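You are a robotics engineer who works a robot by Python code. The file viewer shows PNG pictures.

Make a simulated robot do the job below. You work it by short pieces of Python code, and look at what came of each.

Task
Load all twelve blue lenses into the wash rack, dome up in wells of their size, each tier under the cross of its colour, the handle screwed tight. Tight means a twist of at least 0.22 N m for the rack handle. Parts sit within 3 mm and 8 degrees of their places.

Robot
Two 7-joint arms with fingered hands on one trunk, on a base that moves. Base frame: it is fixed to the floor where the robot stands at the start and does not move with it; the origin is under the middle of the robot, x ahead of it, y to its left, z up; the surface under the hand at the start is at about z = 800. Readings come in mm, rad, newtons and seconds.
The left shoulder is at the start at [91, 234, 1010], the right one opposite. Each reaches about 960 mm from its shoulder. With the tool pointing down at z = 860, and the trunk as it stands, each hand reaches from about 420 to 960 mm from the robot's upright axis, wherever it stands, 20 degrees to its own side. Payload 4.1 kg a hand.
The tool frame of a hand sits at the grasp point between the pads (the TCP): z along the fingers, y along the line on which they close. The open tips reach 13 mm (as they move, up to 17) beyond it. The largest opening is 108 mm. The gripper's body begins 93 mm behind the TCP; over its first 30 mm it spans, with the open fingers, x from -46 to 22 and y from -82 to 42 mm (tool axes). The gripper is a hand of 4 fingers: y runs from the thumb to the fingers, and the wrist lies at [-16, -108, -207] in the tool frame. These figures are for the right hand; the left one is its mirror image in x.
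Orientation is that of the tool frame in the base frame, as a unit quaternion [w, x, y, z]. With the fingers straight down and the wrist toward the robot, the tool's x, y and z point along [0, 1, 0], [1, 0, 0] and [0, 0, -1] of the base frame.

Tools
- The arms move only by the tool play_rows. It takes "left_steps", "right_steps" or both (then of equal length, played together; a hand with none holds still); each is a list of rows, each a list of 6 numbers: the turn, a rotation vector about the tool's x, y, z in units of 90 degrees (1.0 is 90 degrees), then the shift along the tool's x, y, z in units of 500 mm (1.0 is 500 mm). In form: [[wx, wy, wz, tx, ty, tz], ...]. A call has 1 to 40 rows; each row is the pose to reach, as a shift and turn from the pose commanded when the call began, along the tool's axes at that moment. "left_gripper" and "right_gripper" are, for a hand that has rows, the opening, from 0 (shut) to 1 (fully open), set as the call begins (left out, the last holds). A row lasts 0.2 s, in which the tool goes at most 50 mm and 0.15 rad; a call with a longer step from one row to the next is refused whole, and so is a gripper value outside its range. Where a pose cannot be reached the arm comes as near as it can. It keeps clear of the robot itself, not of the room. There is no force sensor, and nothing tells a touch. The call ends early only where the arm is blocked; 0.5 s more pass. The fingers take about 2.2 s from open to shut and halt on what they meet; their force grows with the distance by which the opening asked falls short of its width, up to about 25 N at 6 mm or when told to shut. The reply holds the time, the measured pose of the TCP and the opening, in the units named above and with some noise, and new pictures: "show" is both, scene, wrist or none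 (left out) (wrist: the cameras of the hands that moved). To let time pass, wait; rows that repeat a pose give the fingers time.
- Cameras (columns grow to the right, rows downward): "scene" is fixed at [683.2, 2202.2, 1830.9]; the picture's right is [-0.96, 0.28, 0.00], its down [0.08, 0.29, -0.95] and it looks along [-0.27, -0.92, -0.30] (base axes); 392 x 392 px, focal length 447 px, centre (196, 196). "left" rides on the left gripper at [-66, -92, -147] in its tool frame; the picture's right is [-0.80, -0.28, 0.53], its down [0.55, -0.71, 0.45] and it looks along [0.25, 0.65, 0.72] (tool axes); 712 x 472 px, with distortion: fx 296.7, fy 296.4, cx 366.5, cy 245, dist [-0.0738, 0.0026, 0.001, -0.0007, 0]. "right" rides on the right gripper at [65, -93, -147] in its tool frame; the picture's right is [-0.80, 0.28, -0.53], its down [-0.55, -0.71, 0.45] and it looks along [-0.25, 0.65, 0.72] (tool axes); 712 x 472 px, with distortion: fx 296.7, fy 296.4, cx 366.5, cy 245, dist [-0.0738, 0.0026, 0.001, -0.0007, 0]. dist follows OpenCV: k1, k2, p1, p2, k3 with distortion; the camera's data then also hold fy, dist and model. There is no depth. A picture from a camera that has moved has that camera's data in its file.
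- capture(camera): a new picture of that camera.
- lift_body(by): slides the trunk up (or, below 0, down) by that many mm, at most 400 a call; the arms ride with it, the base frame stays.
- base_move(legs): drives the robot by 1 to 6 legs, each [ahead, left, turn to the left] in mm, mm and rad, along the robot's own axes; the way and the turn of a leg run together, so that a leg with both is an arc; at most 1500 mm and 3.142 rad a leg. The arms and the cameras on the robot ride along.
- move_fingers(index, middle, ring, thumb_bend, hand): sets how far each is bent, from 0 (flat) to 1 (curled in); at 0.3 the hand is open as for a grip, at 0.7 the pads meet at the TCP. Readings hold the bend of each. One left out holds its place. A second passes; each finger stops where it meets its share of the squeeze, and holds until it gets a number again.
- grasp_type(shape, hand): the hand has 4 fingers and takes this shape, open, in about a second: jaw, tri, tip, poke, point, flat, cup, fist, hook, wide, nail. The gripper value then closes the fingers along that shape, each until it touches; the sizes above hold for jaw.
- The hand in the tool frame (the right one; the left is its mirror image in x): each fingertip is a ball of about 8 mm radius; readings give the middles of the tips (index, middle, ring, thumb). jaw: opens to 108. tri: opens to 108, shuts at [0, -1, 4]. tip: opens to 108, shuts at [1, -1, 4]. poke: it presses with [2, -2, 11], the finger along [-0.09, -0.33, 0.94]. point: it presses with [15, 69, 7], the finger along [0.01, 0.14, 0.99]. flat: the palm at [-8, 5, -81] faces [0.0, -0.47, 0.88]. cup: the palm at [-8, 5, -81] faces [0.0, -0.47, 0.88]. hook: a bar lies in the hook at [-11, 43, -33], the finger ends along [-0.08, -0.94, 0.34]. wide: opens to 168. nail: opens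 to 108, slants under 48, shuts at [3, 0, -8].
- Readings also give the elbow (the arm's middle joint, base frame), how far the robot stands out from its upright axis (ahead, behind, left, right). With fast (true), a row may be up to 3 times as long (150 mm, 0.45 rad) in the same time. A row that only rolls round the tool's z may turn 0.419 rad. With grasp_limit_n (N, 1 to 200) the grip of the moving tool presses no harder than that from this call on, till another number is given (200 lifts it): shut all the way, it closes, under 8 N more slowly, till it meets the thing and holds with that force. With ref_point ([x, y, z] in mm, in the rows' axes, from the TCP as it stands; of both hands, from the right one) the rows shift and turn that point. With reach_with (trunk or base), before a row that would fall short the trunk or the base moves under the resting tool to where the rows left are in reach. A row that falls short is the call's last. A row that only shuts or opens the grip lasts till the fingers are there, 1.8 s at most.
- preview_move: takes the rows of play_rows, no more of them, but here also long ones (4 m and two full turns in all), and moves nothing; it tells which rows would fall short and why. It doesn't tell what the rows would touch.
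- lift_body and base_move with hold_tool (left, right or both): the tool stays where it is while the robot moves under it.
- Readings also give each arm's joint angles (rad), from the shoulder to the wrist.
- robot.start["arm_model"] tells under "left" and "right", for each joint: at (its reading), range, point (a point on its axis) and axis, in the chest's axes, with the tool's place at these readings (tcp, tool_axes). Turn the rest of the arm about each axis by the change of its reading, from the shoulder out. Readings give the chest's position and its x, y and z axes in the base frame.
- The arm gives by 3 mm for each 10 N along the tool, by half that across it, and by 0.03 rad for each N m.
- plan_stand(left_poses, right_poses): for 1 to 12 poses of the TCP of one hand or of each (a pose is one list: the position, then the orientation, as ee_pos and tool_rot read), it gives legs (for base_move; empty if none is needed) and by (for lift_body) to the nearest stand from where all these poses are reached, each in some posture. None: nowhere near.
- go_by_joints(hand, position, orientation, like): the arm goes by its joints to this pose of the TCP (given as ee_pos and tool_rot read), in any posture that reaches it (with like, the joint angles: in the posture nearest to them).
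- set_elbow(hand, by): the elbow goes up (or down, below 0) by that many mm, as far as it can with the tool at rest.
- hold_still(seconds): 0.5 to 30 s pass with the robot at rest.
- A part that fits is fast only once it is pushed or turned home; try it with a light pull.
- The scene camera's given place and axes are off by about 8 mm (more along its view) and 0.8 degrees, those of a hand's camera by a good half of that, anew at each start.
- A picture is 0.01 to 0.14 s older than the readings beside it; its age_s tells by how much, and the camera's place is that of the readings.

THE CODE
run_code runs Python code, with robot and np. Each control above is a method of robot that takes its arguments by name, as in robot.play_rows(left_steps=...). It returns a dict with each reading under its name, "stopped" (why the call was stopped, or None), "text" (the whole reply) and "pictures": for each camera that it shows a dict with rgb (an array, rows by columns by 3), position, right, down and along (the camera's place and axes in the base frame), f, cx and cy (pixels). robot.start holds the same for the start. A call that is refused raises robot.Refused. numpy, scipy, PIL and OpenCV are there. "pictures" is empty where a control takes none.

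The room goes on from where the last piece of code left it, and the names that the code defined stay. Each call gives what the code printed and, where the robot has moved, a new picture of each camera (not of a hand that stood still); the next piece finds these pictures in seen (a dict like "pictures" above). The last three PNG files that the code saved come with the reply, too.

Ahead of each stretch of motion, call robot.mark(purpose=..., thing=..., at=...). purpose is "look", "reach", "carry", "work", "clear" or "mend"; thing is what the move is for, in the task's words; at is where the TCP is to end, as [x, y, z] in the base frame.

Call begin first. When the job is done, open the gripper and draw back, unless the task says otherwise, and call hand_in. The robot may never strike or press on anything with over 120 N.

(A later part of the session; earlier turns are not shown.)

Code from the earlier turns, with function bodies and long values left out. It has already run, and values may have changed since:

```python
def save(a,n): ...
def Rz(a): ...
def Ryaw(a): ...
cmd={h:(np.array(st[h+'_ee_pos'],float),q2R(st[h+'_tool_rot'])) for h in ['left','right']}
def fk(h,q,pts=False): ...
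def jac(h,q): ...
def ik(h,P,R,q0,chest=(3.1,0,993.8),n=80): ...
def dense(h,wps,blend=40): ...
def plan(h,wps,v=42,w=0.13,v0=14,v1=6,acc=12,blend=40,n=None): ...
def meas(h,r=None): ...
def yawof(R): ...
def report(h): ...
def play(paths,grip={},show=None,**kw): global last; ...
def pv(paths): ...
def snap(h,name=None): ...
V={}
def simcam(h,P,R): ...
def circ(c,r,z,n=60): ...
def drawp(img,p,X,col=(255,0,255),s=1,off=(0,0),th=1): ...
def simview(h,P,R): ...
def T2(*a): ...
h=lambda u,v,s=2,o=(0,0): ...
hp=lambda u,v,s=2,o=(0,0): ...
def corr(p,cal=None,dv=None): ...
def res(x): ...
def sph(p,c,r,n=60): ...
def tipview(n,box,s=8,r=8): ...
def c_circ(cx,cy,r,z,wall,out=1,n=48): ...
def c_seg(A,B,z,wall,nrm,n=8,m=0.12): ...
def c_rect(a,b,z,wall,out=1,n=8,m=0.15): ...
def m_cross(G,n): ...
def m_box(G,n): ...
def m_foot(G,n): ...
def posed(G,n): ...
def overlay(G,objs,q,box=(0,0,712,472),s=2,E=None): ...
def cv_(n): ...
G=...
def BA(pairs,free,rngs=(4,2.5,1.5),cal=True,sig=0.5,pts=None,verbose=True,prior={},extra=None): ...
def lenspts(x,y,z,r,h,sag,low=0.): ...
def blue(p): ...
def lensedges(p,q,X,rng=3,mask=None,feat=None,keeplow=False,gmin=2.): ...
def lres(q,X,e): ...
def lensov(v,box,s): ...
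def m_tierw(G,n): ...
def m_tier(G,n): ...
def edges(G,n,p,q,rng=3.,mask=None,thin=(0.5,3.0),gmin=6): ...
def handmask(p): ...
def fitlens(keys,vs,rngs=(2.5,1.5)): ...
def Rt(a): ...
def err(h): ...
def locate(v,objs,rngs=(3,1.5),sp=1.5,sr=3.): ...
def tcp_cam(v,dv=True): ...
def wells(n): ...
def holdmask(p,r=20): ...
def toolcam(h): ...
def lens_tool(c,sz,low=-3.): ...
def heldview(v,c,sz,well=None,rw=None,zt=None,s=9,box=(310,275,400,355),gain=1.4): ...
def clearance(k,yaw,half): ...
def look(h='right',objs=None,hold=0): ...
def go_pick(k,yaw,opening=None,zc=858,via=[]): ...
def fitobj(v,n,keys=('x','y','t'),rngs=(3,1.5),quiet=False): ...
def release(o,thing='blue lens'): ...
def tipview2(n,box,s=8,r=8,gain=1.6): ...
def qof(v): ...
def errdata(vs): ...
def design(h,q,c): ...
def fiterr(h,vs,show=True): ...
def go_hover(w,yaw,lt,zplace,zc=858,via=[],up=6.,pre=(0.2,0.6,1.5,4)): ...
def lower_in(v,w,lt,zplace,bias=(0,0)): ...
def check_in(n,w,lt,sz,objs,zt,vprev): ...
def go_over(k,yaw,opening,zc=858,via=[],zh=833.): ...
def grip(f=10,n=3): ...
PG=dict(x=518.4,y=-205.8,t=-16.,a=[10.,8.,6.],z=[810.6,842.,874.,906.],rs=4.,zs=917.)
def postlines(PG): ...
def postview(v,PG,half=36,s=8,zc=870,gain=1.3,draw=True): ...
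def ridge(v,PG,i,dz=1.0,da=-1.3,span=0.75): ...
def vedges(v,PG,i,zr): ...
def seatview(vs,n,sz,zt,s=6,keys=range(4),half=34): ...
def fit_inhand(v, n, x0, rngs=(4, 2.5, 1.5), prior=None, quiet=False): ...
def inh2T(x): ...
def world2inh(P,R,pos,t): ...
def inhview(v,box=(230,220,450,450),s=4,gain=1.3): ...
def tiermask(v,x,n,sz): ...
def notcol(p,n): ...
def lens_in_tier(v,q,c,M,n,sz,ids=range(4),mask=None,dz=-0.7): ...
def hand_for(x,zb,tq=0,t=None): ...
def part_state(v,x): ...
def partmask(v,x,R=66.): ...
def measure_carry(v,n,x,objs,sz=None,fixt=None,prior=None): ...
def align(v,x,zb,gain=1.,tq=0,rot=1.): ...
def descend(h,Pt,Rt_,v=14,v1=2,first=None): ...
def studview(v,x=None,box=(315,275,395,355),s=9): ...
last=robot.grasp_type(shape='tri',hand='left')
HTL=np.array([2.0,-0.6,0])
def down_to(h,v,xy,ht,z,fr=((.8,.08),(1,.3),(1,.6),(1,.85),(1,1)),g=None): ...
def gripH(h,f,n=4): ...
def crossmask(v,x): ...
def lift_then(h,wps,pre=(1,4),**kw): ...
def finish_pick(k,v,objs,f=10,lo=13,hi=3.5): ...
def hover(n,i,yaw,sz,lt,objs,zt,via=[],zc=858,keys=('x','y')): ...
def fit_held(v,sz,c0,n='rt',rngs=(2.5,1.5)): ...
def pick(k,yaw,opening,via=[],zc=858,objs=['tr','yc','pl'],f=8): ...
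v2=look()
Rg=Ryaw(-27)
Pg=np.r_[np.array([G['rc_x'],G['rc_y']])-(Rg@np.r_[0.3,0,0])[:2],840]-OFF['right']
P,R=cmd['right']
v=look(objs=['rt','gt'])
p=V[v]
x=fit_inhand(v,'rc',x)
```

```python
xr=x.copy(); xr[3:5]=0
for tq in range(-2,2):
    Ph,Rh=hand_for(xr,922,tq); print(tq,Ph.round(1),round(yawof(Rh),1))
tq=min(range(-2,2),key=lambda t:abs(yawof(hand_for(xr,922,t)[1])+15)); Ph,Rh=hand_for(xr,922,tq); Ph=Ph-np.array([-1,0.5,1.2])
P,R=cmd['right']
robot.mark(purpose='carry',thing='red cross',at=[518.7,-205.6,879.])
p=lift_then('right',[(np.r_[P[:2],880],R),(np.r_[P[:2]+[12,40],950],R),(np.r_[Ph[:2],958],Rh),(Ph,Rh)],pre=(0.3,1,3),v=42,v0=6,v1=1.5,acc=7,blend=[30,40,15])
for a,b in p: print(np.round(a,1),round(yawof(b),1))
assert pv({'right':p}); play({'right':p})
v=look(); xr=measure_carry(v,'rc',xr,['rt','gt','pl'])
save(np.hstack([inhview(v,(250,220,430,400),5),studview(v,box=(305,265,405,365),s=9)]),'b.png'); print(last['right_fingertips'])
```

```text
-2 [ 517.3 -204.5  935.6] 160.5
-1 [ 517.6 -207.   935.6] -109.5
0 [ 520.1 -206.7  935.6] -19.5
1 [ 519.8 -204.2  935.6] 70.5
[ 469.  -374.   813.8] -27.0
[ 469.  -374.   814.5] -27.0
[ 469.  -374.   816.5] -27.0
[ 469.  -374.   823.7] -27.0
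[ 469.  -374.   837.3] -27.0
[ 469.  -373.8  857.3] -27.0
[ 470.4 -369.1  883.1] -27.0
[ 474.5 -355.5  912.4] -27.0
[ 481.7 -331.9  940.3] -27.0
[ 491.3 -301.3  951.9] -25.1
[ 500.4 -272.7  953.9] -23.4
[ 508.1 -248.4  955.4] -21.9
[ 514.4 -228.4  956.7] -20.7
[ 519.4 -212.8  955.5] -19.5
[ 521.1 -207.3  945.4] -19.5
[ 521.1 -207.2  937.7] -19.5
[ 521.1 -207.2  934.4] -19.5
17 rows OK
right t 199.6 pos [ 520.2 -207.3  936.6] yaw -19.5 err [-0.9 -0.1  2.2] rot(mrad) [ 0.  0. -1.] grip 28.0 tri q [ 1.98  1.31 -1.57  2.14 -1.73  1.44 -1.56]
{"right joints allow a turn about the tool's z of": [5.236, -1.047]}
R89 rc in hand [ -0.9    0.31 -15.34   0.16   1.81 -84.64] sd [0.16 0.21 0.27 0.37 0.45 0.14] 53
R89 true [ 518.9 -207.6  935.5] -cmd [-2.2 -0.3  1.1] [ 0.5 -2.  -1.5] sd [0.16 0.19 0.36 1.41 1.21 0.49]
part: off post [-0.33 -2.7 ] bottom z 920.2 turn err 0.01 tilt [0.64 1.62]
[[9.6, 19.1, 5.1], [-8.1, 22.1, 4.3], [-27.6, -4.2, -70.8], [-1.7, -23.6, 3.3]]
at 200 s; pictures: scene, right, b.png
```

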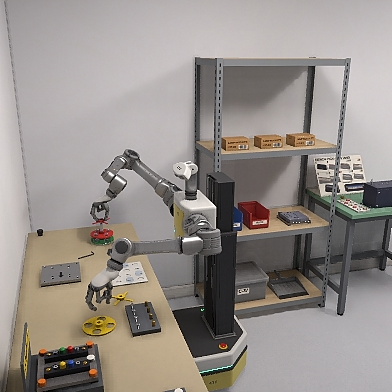

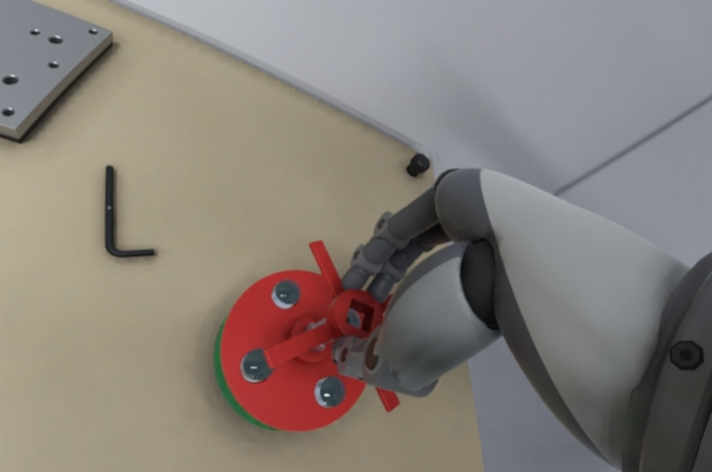

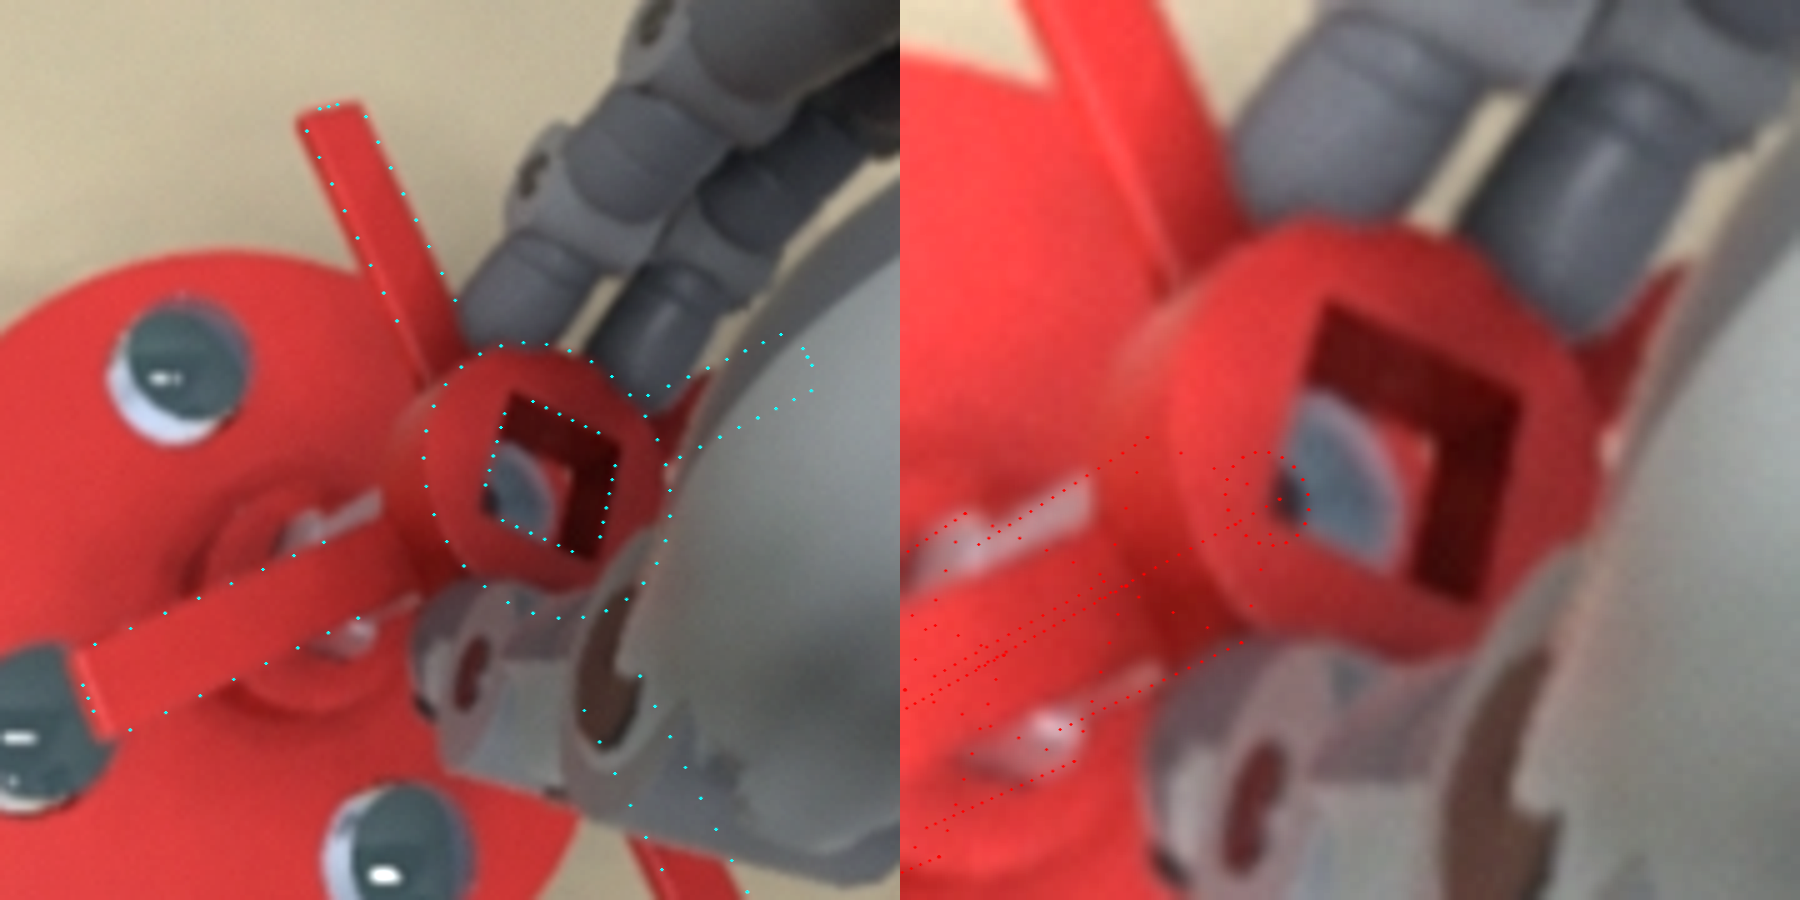

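```python
x0=np.array([-0.3,0.9,-14.75,0,0,-84.7])
for u in('R88','R89'): xr=fit_inhand(u,'rc',x0,prior=[3,3,.15,.5,.5,3])
part_state(v,xr)
xa=xr.copy(); xa[3:5]=0
Pn,Rn=align(v,xa,880.5,gain=0.9,rot=0.5)
descend('right',Pn,Rn,v=16,first=6)
v=look(); xr=measure_carry(v,'rc',np.r_[xr[:2],-14.75,0,0,xr[5]],['rt','gt','pl'],prior=[3,3,.15,.5,.5,3])
save(np.hstack([inhview(v,(250,220,430,400),5),studview(v,box=(315,255,415,355),s=9)]),'b.png'); print(last['right_fingertips'])
```

```text
R88 rc in hand [-2.100e-01  9.900e-01 -1.475e+01 -1.700e-01 -2.000e-02 -8.492e+01] sd [0.12 0.13 0.14 0.26 0.33 0.12] 60
Traceback (most recent call last):
  File "code90", line 2, in <module>
    for u in('R88','R89'): xr=fit_inhand(u,'rc',x0,prior=[3,3,.15,.5,.5,3])
                              ~~~~~~~~~~^^^^^^^^^^^^^^^^^^^^^^^^^^^^^^^^^^^
  File "code51", line 8, in fit_inhand
    g.update(zip(ks,x)); ii,uv,nn=edges(g,n,p,q,rng)
                         ^^^^^^^^
TypeError: cannot unpack non-iterable NoneType object
at 200 s; pictures: none, as the robot has not moved
```

```python
xr=measure_carry(v,'rc',x0,['rt','gt','pl'],prior=[3,3,.15,.5,.5,3])
xa=xr.copy(); xa[3:5]=0
Pn,Rn=align(v,xa,880.5,gain=0.9,rot=0.5)
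descend('right',Pn,Rn,v=16,first=6)
v=look(); xr=measure_carry(v,'rc',np.r_[xr[:2],-14.75,0,0,xr[5]],['rt','gt','pl'],prior=[3,3,.15,.5,.5,3])
save(np.hstack([inhview(v,(250,220,430,400),5),studview(v,box=(315,255,415,355),s=9)]),'b.png'); print(last['right_fingertips'])
```

```text
R89 rc in hand [ -0.36   0.83 -14.7    0.33   0.54 -84.47] sd [0.12 0.14 0.14 0.27 0.35 0.14] 54
R89 true [ 518.9 -207.6  935.5] -cmd [-2.2 -0.3  1.1] [ 0.5 -2.  -1.5] sd [0.16 0.19 0.36 1.41 1.21 0.49]
part: off post [-0.64 -2.01] bottom z 920.8 turn err 0.19 tilt [0.38 0.36]
corr [  0.6    1.81 -40.31] [-0.01  0.06 -0.1 ]
right t 201.3 pos [ 520.2 -205.3  894.9] yaw -19.2 err [-1.5  0.1  0.8] rot(mrad) [1. 2. 6.] grip 28.0 tri q [ 1.93  1.28 -1.62  2.18 -1.81  1.4  -1.48]
{"right joints allow a turn about the tool's z of": [5.236, -1.047]}
R90 rc in hand [ -0.17   1.1  -14.73   0.56   0.35 -84.87] sd [0.13 0.15 0.15 0.31 0.37 0.16] 43
R90 true [ 519.6 -204.8  893.7] -cmd [-2.1  0.6 -0.3] [-0.3  0.8  1.7] sd [0.21 0.19 0.42 1.71 2.42 1.97]
part: off post [-0.19  1.04] bottom z 879.0 turn err -0.13 tilt [0.75 0.17]
[[9.6, 19.1, 5.1], [-8.1, 22.1, 4.3], [-27.6, -4.2, -70.8], [-1.7, -23.6, 3.3]]
at 201 s; pictures: scene, right, b.png
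```

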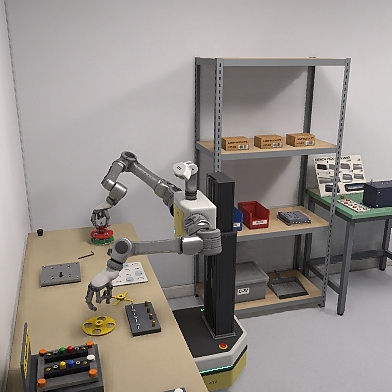

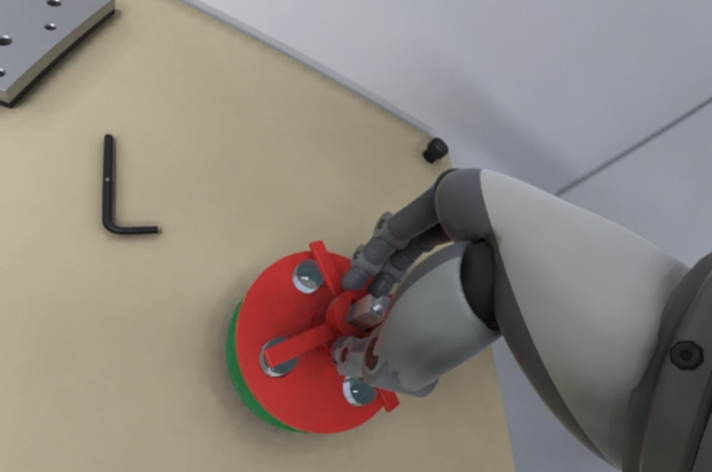

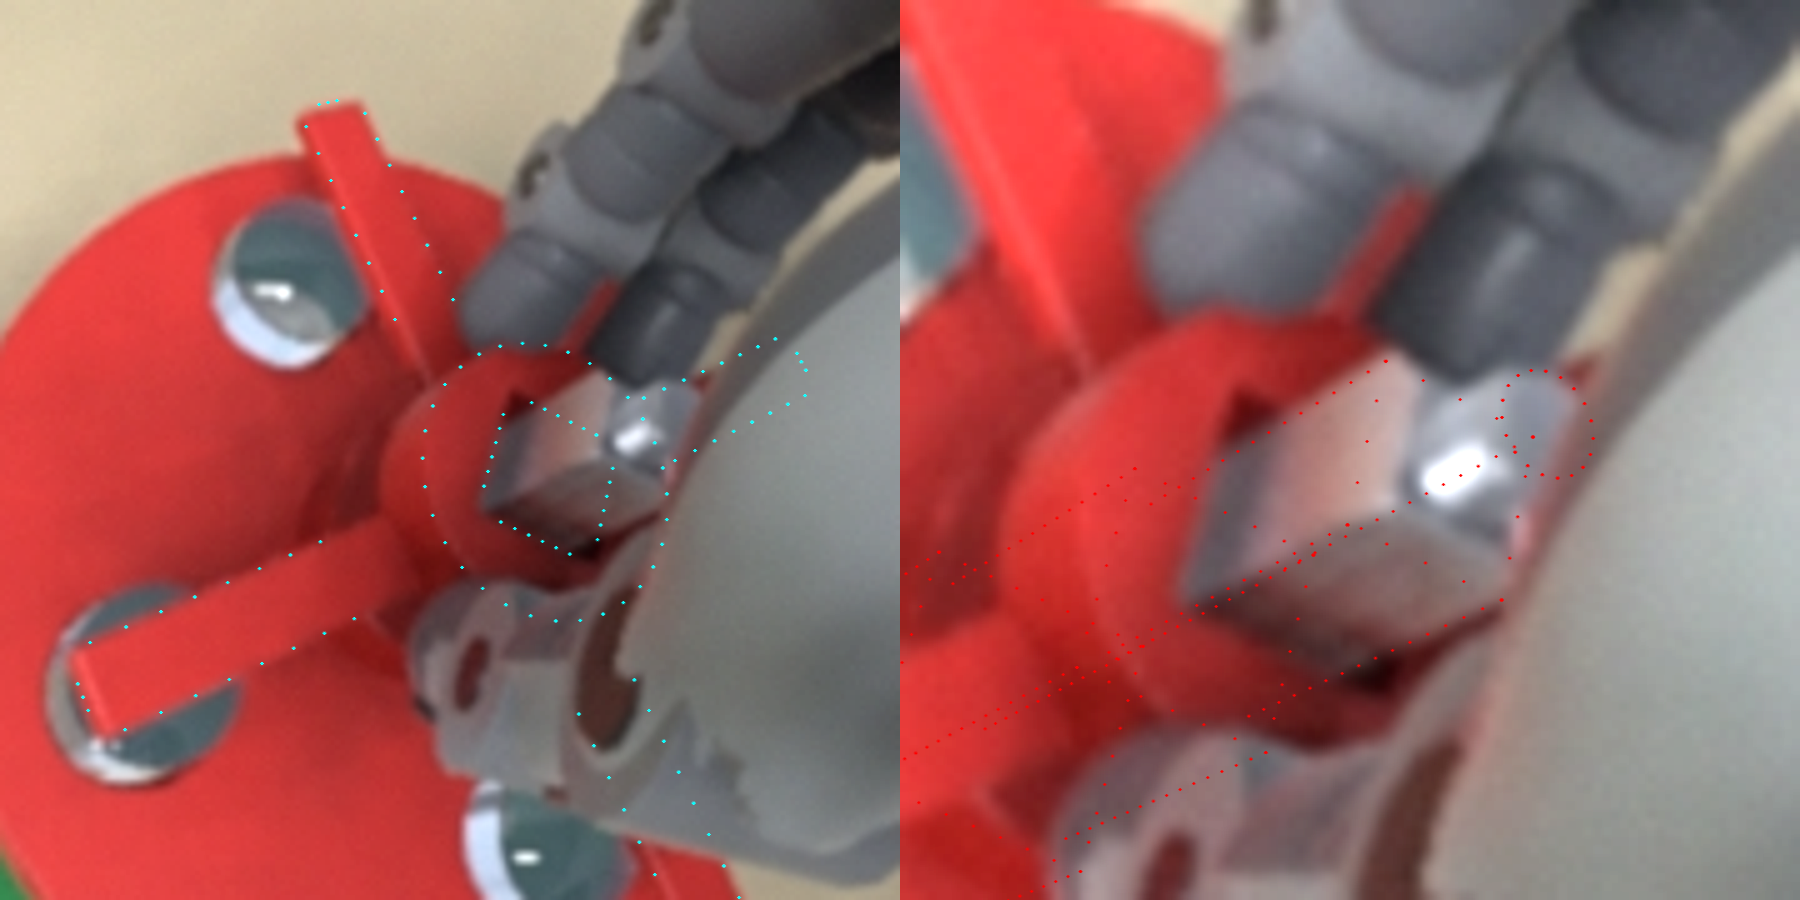

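```python
xa=xr.copy(); xa[3:5]=0
Pn,Rn=align(v,xa,866.5,gain=0.8,rot=0.)
P,R=cmd['right']
play({'right':[(np.r_[Pn[:2],P[2]+(Pn[2]-P[2])*f],Rn) for f in(.05,.2,.45,.7,.9,1)]})
v=look(); xr=measure_carry(v,'rc',np.r_[xr[:2],-14.75,0,0,xr[5]],['rt','gt','pl'],prior=[3,3,.3,1,1,3])
save(np.hstack([inhview(v,(250,220,430,400),5),studview(v,box=(315,255,415,355),s=9)]),'b.png'); print(last['right_fingertips'])
```

```text
corr [  0.13  -0.83 -12.52] [ 0. -0.  0.]
right t 202.7 pos [ 521.5 -206.2  883.3] yaw -19.2 err [-0.3  0.   1.7] rot(mrad) [2. 0. 6.] grip 27.8 tri q [ 1.91  1.28 -1.62  2.18 -1.83  1.39 -1.47]
{"right joints allow a turn about the tool's z of": [5.236, -1.047]}
R91 rc in hand [ -0.18   1.6  -14.88   0.9    0.15 -85.3 ] sd [0.19 0.2  0.27 0.34 0.5  0.15] 49
R91 true [ 520.4 -206.   883. ] -cmd [-1.4  0.3  1.4] [1.6 0.4 2.5] sd [0.38 0.26 0.62 2.42 2.44 2.17]
part: off post [0.14 0.01] bottom z 868.1 turn err -0.51 tilt [ 0.97 -0.23]
[[9.6, 19.1, 5.1], [-8.1, 22.1, 4.3], [-27.6, -4.2, -70.8], [-1.7, -23.6, 3.3]]
at 203 s; pictures: scene, right, b.png
```

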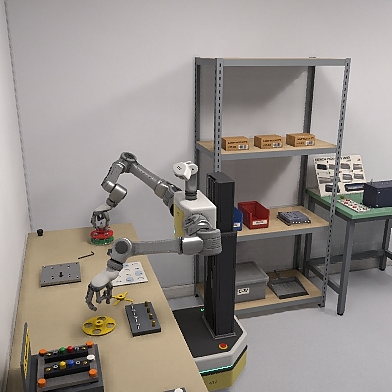

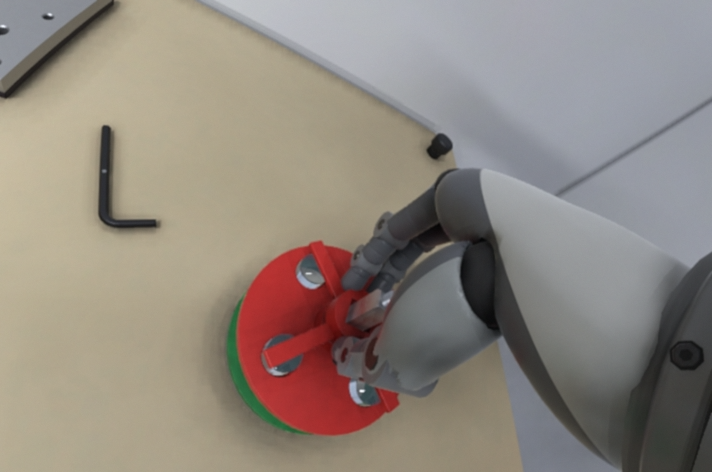

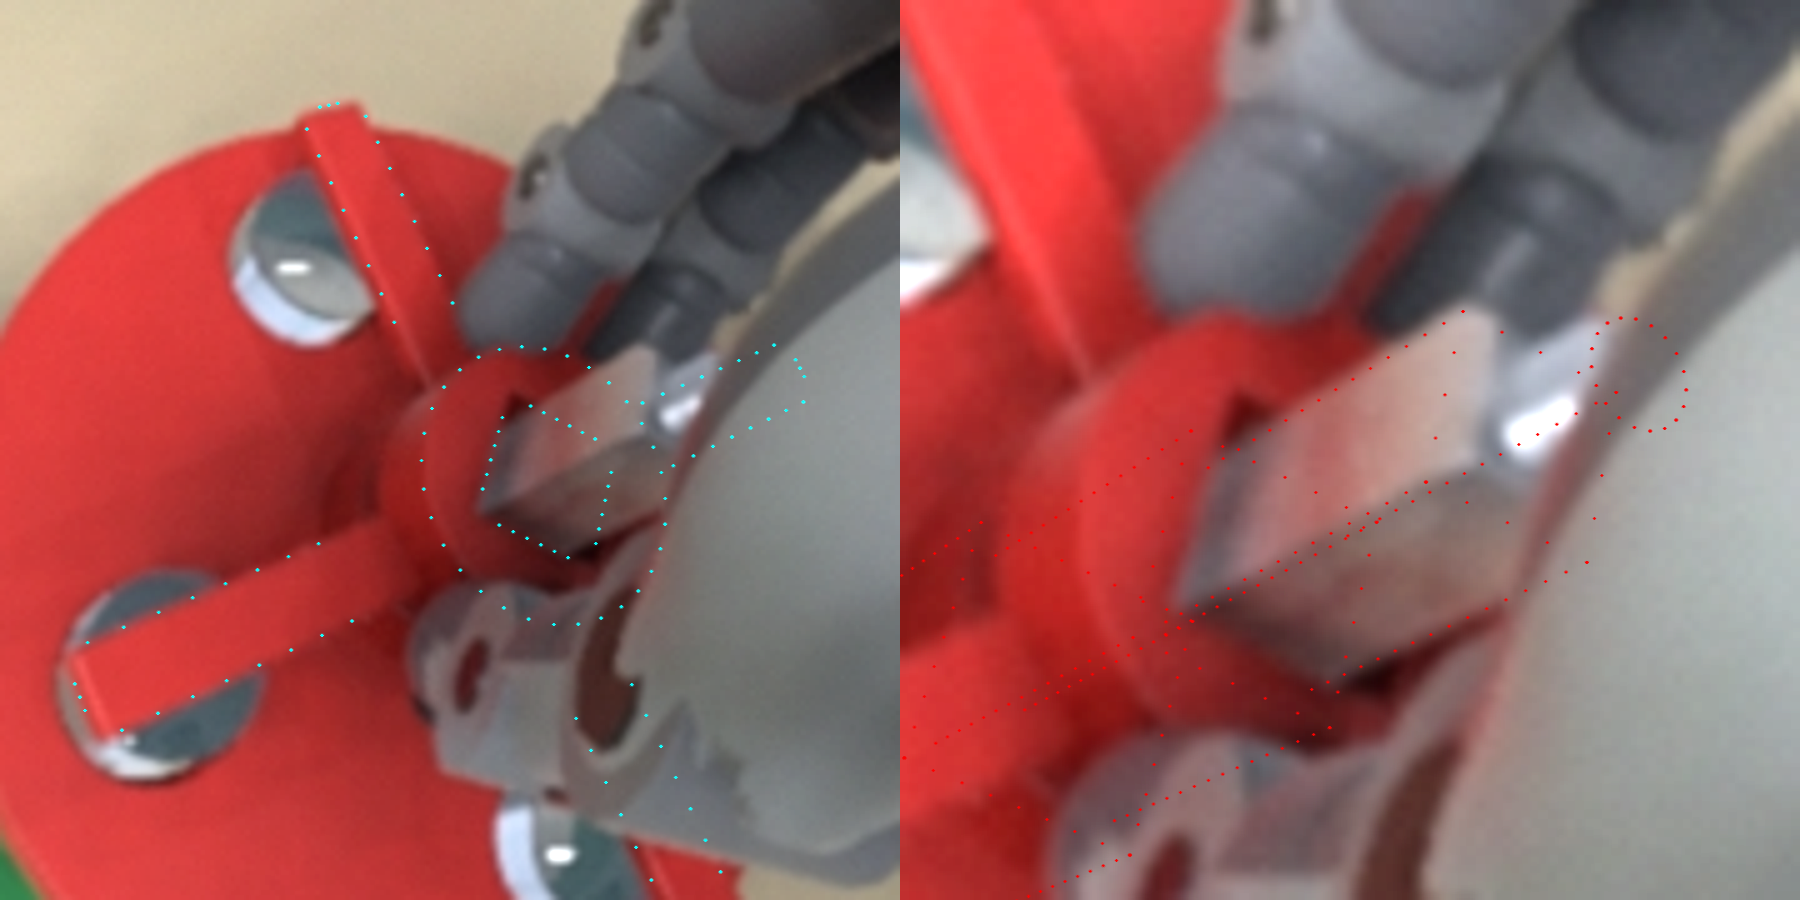

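```python
P,R=cmd['right']
play({'right':[(P+[0,0,-d],R) for d in(1.5,3,3.8)]})
v=look(); xr=measure_carry(v,'rc',np.r_[xr[:2],-14.75,0,0,xr[5]],['rt','gt','pl'],prior=[3,3,.3,1,1,3])
save(np.hstack([inhview(v,(250,220,430,400),5),studview(v,box=(315,255,415,355),s=9)]),'b.png'); print(last['right_fingertips'])
```

```text
right t 203.5 pos [ 520.  -206.4  880.9] yaw -19.2 err [-1.8 -0.2  3.1] rot(mrad) [2. 0. 6.] grip 27.8 tri q [ 1.91  1.27 -1.62  2.18 -1.84  1.39 -1.46]
{"right joints allow a turn about the tool's z of": [5.236, -1.047]}
R92 rc in hand [-3.100e-01  1.500e+00 -1.479e+01  6.600e-01  8.000e-02 -8.523e+01] sd [0.19 0.2  0.28 0.34 0.5  0.16] 48
R92 true [ 520.5 -205.9  879.2] -cmd [-1.4  0.3  1.4] [1.6 0.9 3.1] sd [0.39 0.26 0.62 2.41 2.46 2.22]
part: off post [ 0.24 -0.12] bottom z 864.4 turn err -0.40 tilt [ 0.76 -0.21]
[[9.6, 19.1, 5.1], [-8.1, 22.1, 4.3], [-27.6, -4.2, -70.8], [-1.7, -23.6, 3.3]]
at 204 s; pictures: scene, right, b.png
```

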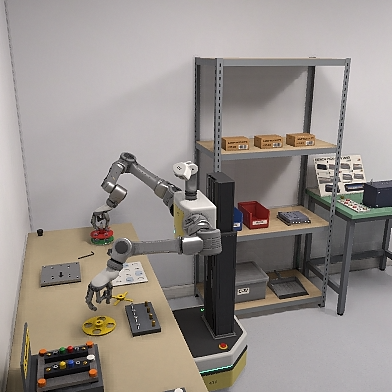

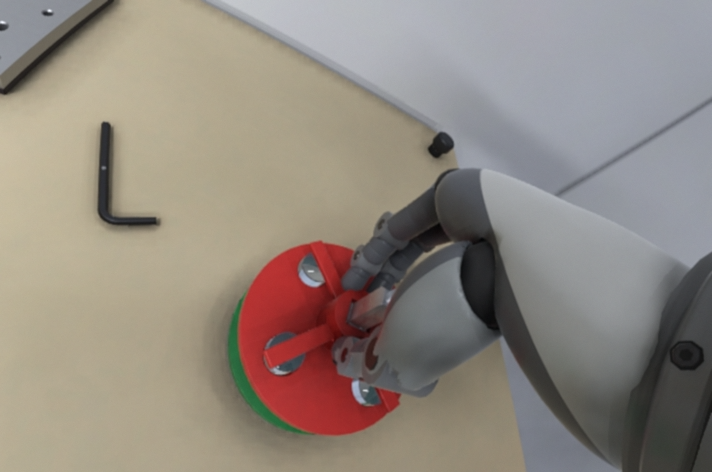

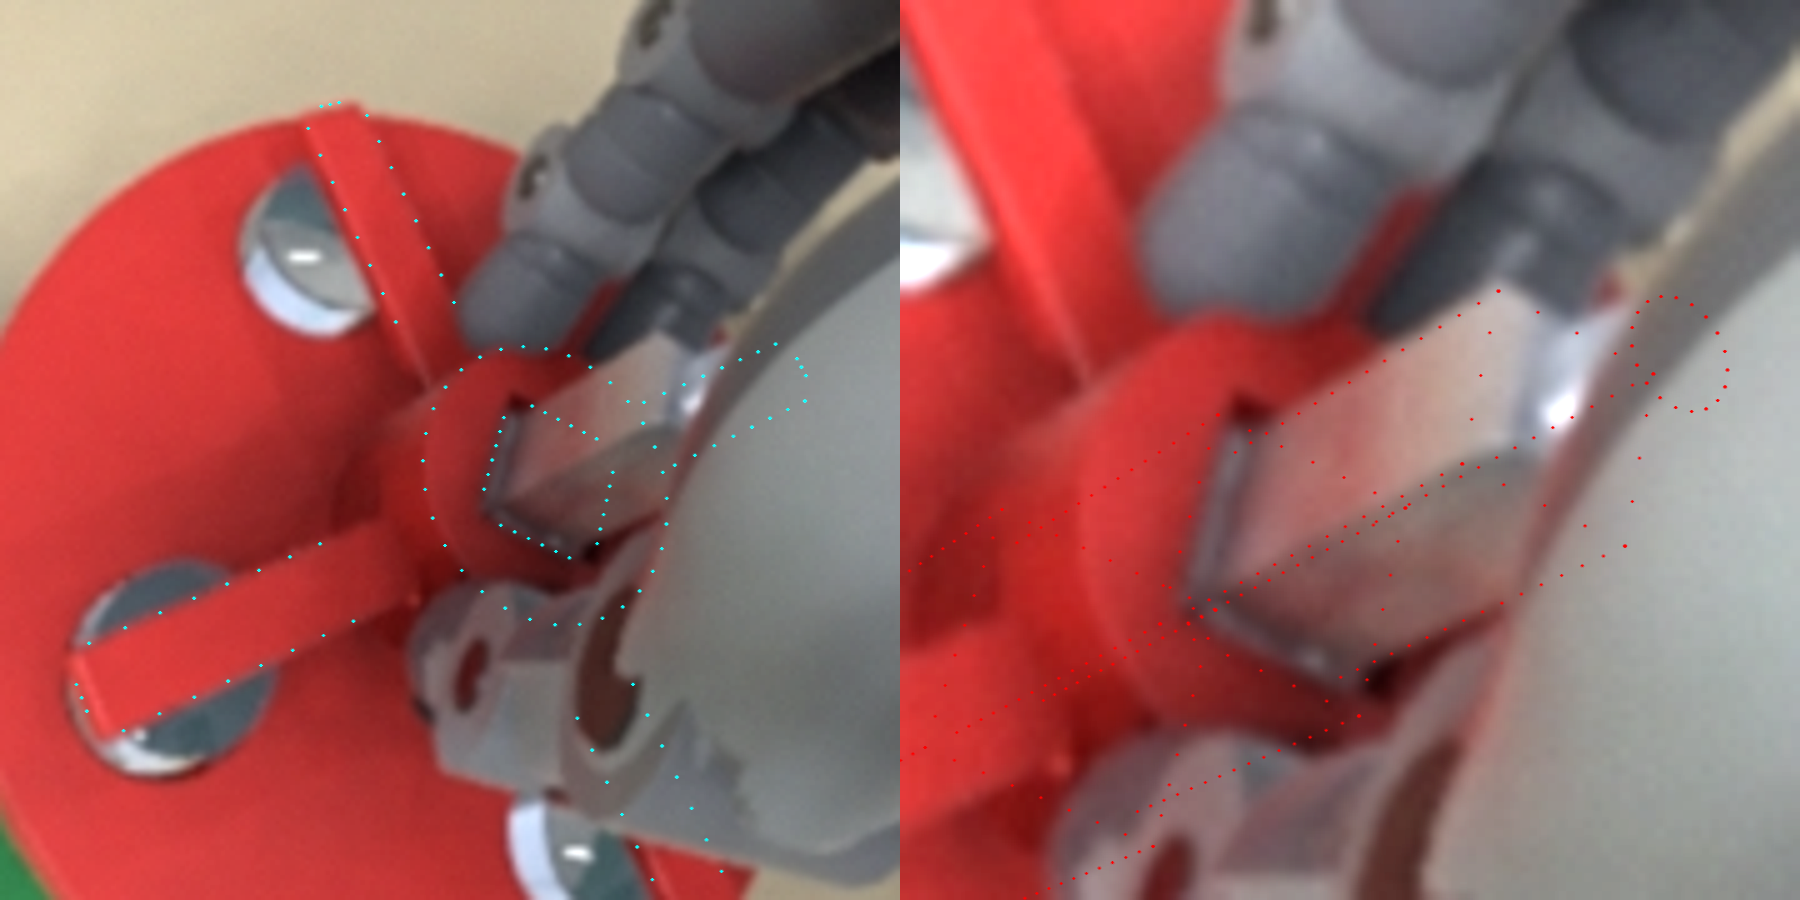

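```python
P,R=cmd['right']
robot.mark(purpose='clear',thing='red cross',at=[480.,-455.,985.])
play({'right':[(P+[0,0,-0.3],R)]*2},grip={'right':0.41}); print(last['right_fingertips'])
G.update(rc_x=PG['x'],rc_y=PG['y'],rc_z=864.2,rc_t=PG['t'],rc_rx=0.,rc_ry=0.)
P,R=cmd['right']
pr=plan('right',[(np.r_[P[:2],975],R),(np.array([480,-455,985.]),Ryaw(-8))],v=42,v0=3,v1=4,acc=7,blend=30)
RL=Ryaw(28.3); PL=np.r_[np.array([G['yt_x'],G['yt_y']])-(RL@np.r_[HTL[:2],0])[:2],843]-np.array([-1.5,-1,0.2])
pl_=plan('left',[(np.r_[PL[:2],870],RL),(PL,RL)],v=25,v0=3,v1=2,acc=4,blend=20)
pl_=[cmd['left']]*(len(pr)-len(pl_))+pl_
for a,b in pr: print(np.round(a,1),round(yawof(b),1))
robot.mark(purpose='reach',thing='yellow tier',at=[607.4,634.3,821.])
assert pv({'right':pr,'left':pl_}); play({'right':pr,'left':pl_})
vr=look('right',objs=['rt','gt','rc']); vl=look('left',objs=['yt'])
save(overlay(G,['rt','gt','rc'],cv_(vr),(0,150,400,450),4),'a.png')
save(overlay(G,['yt'],cv_(vl),(230,180,530,460),4),'b.png')
```

```text
right t 205.1 pos [ 519.8 -206.6  878.8] yaw -19.5 err [-2.  -0.4  1.3] rot(mrad) [-1.  1.  0.] grip 44.8 tri q [ 1.91  1.27 -1.62  2.19 -1.84  1.39 -1.45]
{"right joints allow a turn about the tool's z of": [5.236, -1.047]}
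[[9.9, 30.0, 3.6], [-8.9, 30.3, 4.6], [-27.0, -7.3, -60.3], [-3.3, -30.5, 2.2]]
[ 521.8 -206.2  883.1] -19.6
[ 521.8 -206.2  895. ] -19.6
[ 521.8 -206.2  913.4] -19.6
[ 521.8 -206.2  938.1] -19.6
[ 520.6 -213.4  967.5] -19.6
[ 514.8 -248.2  976.7] -17.6
[ 508.2 -287.7  978.3] -15.8
[ 502.  -324.   979.7] -14.1
[ 496.7 -355.9  981. ] -12.6
[ 492.  -383.4  982.1] -11.3
[ 488.2 -406.5  983. ] -10.3
[ 485.  -425.1  983.8] -9.4
[ 482.6 -439.4  984.4] -8.7
[ 481.  -449.3  984.8] -8.3
[ 480. -455.  985.] -8.0
15 rows OK
right t 209.1 pos [ 479.1 -457.1  985.3] yaw -8.2 err [-0.9 -2.1  0.3] rot(mrad) [ 3.  5. -3.] grip 44.8 tri q [ 1.85  2.   -1.53  1.95 -1.49  1.22 -2.63]
left t 209.1 pos [606.6 633.5 843.6] yaw 28.2 err [-3.8 -0.3  0.8] rot(mrad) [-2.  1. -3.] grip 46.5 tri q [ 0.92  1.74 -1.05  1.78  1.21 -0.95  1.  ]
{"left joints allow a turn about the tool's z of": [1.92, -2.443], "right joints allow a turn about the tool's z of": [5.76, -0.175]}
R93 true [ 480.6 -456.   985.3] -cmd [ 0.6 -1.   0.3] [ 2.5  4.2 -1.4] sd [0.6  0.38 0.69]
L94 true [607.6 635.  843.1] -cmd [-2.8  1.2  0.3] [ 1.6  2.2 -2.4] sd [0.12 0.16 0.29]
at 209 s; pictures: scene, right, left, a.png, b.png
```

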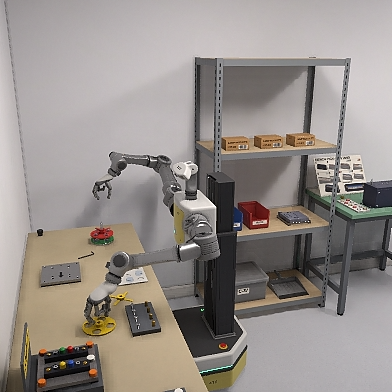

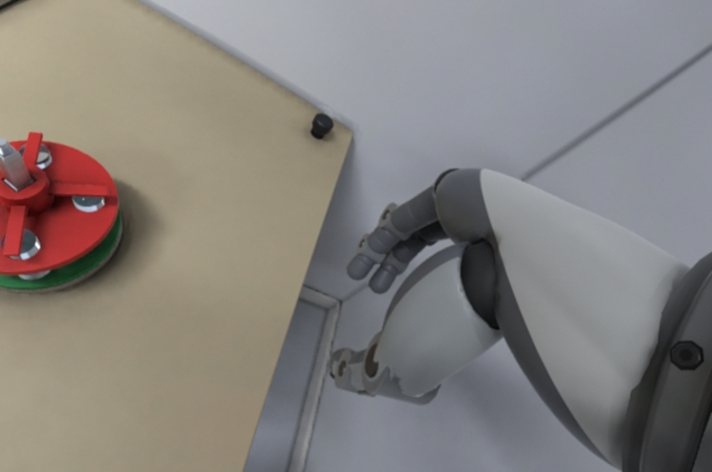

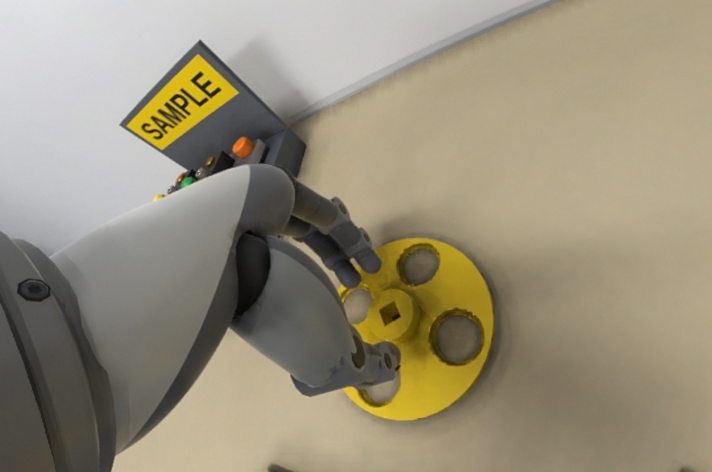

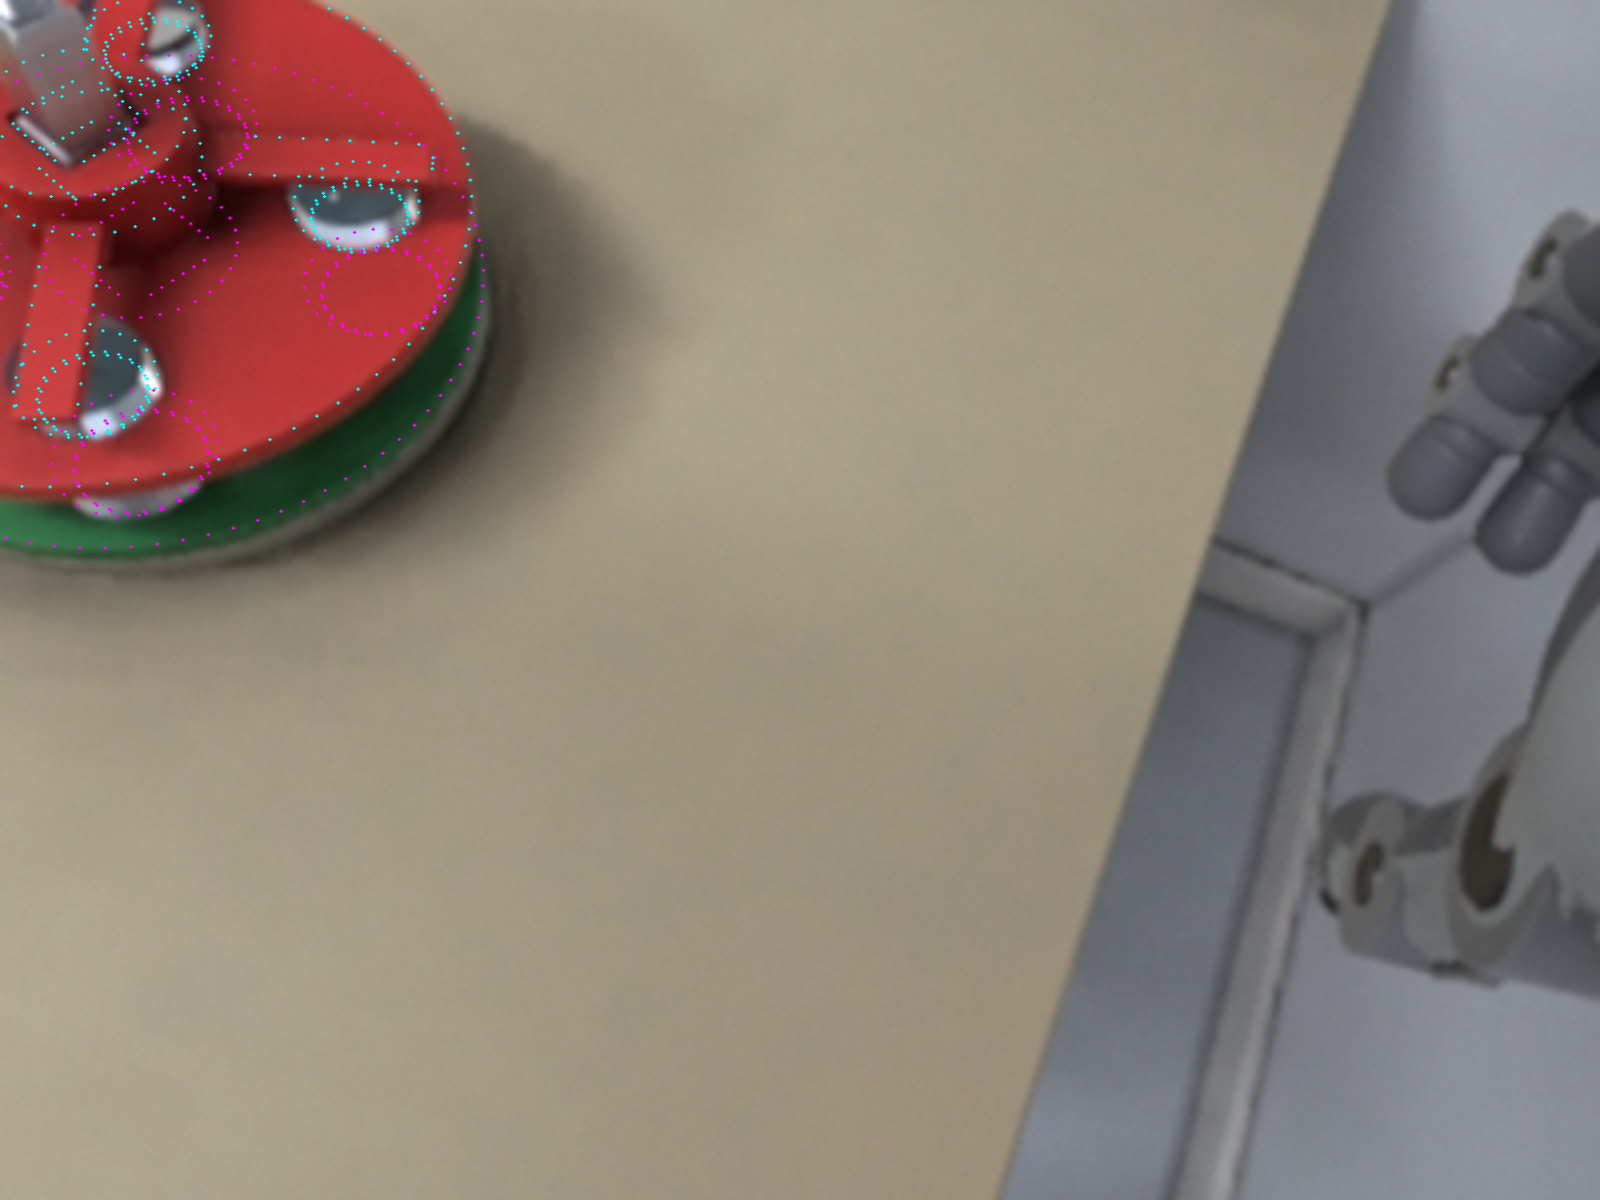

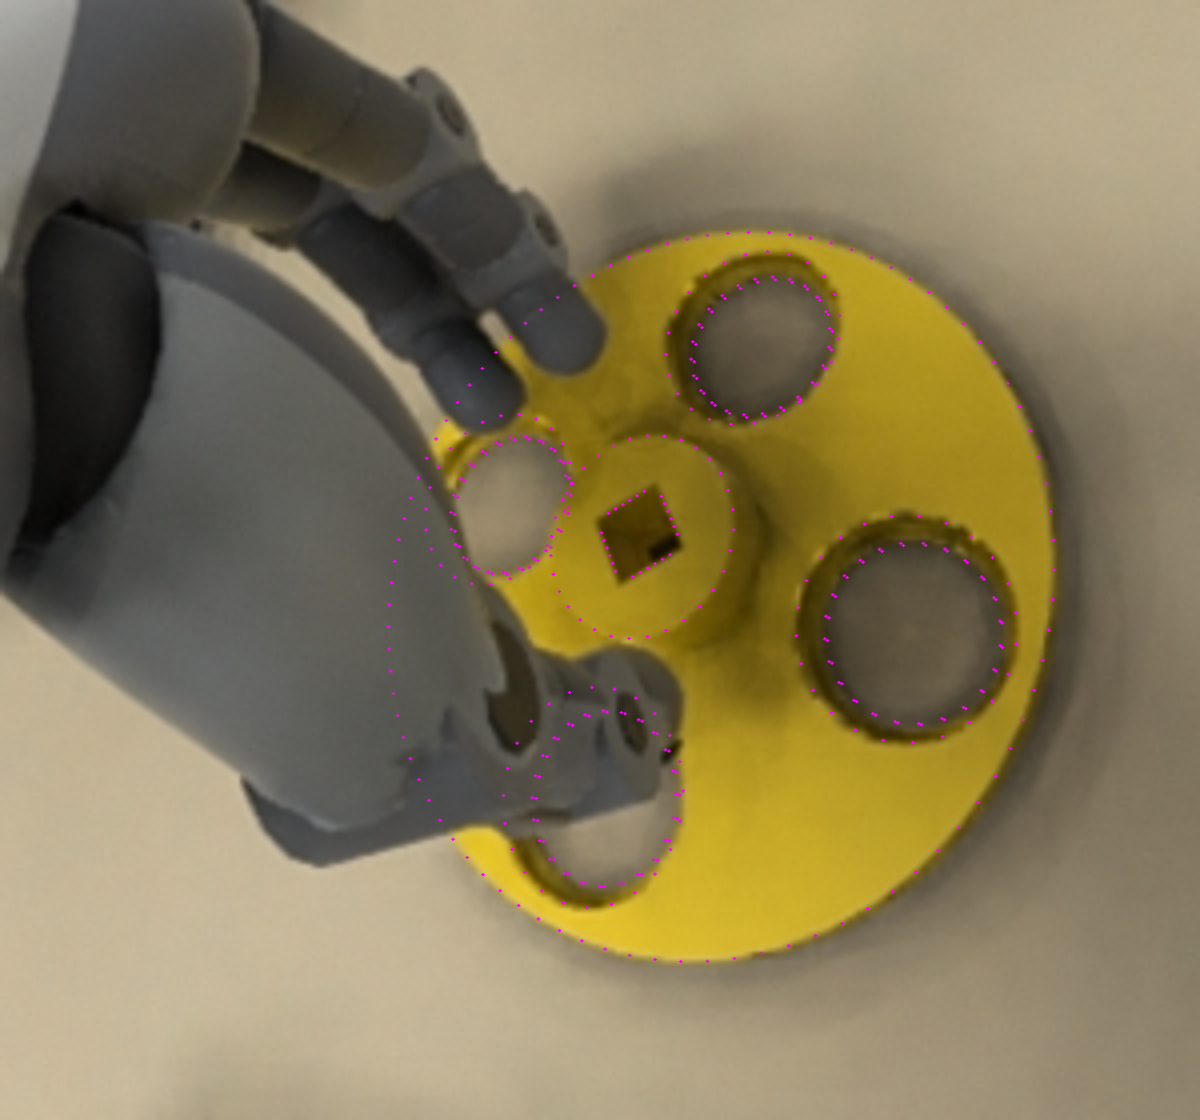

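```python
down_to('left',vl,(G['yt_x'],G['yt_y']),np.r_[HTL[:2],0],820.8)
v=look('left',objs=['yt']); p=V[v]
c=(np.r_[G['yt_x'],G['yt_y'],G['ZT']]-p['Pt'])@p['Rt']; print('tier in tool',np.round(c,2),last['left_fingertips'])
assert np.linalg.norm(c[:2]-HTL[:2])<2.0 and 20<c[2]<22.5
gripH('left',16,4)
v2=look('left'); 
xy=world2inh(p['Pt'],p['Rt'],[G['yt_x'],G['yt_y'],G['ZT']],G['yt_t']); print(xy.round(2))
xy=fit_inhand(v2,'yt',xy)
save(inhview(v2,(290,200,530,450),4),'b.png')
```

```text
corr [ 1.3 -2.2  0. ] -22.3
left t 210.4 pos [609.8 629.6 821. ] yaw 28.2 err [-1.9 -2.1  0.5] rot(mrad) [-2.  1. -3.] grip 46.5 tri q [ 0.89  1.72 -1.06  1.79  1.16 -0.92  1.04]
{"left joints allow a turn about the tool's z of": [1.92, -2.443]}
L95 true [609.9 630.8 820.8] -cmd [-1.8 -0.9  0.3] [-1.3  3.2 -2.7] sd [0.08 0.08 0.14]
tier in tool [ 4.32 -0.45 21.07] [[-9.0, 30.5, 3.8], [9.0, 31.1, 4.1], [27.7, -8.3, -60.4], [2.8, -31.1, 2.5]]
Traceback (most recent call last):
  File "code95", line 4, in <module>
    assert np.linalg.norm(c[:2]-HTL[:2])<2.0 and 20<c[2]<22.5
           ^^^^^^^^^^^^^^^^^^^^^^^^^^^^^^^^^^^^^^^^^^^^^^^^^^
AssertionError
at 210 s; pictures: scene, left
```

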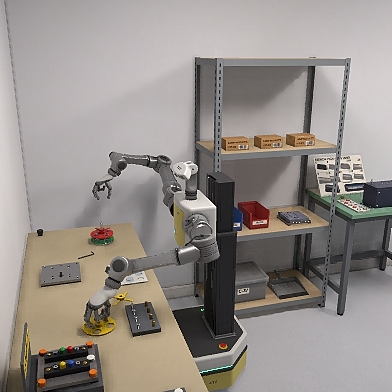

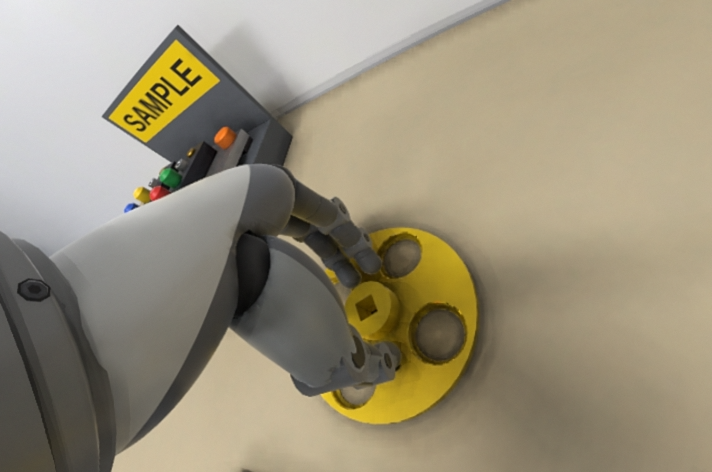

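```python
P,R=cmd['left']; d=np.r_[(p['Rt']@np.r_[c[:2]-HTL[:2],0])[:2],0]*0.75; print(d)
play({'left':[(P+d,R)]*4},grip={'left':0},grasp_limit_n=16); print(last['left_fingertips'])
v2=look('left'); 
xy=world2inh(p['Pt']+d,p['Rt'],[G['yt_x'],G['yt_y'],G['ZT']],G['yt_t']); print(xy.round(2))
xy=fit_inhand(v2,'yt',xy)
save(inhview(v2,(290,200,530,450),4),'b.png')
```

```text
[-0.72208856  1.58487329  0.        ]
left t 211.7 pos [606.2 631.2 820.2] yaw 28.2 err [-4.8 -2.  -0.3] rot(mrad) [-2.  1. -3.] grip 28.1 tri q [ 0.88  1.72 -1.07  1.78  1.16 -0.92  1.04]
{"left joints allow a turn about the tool's z of": [1.92, -2.443]}
[[-8.8, 21.1, 4.0], [9.0, 22.4, 4.1], [27.3, -8.1, -63.0], [1.0, -22.0, 2.8]]
[ 2.580e+00  5.600e-01 -2.107e+01 -2.000e-01  2.000e-02 -8.983e+01]
L96 yt in hand [  1.05   0.97 -20.57  -0.54  -0.5  -89.12] sd [0.08 0.13 0.15 0.18 0.22 0.19] 104
at 212 s; pictures: scene, left, b.png
```

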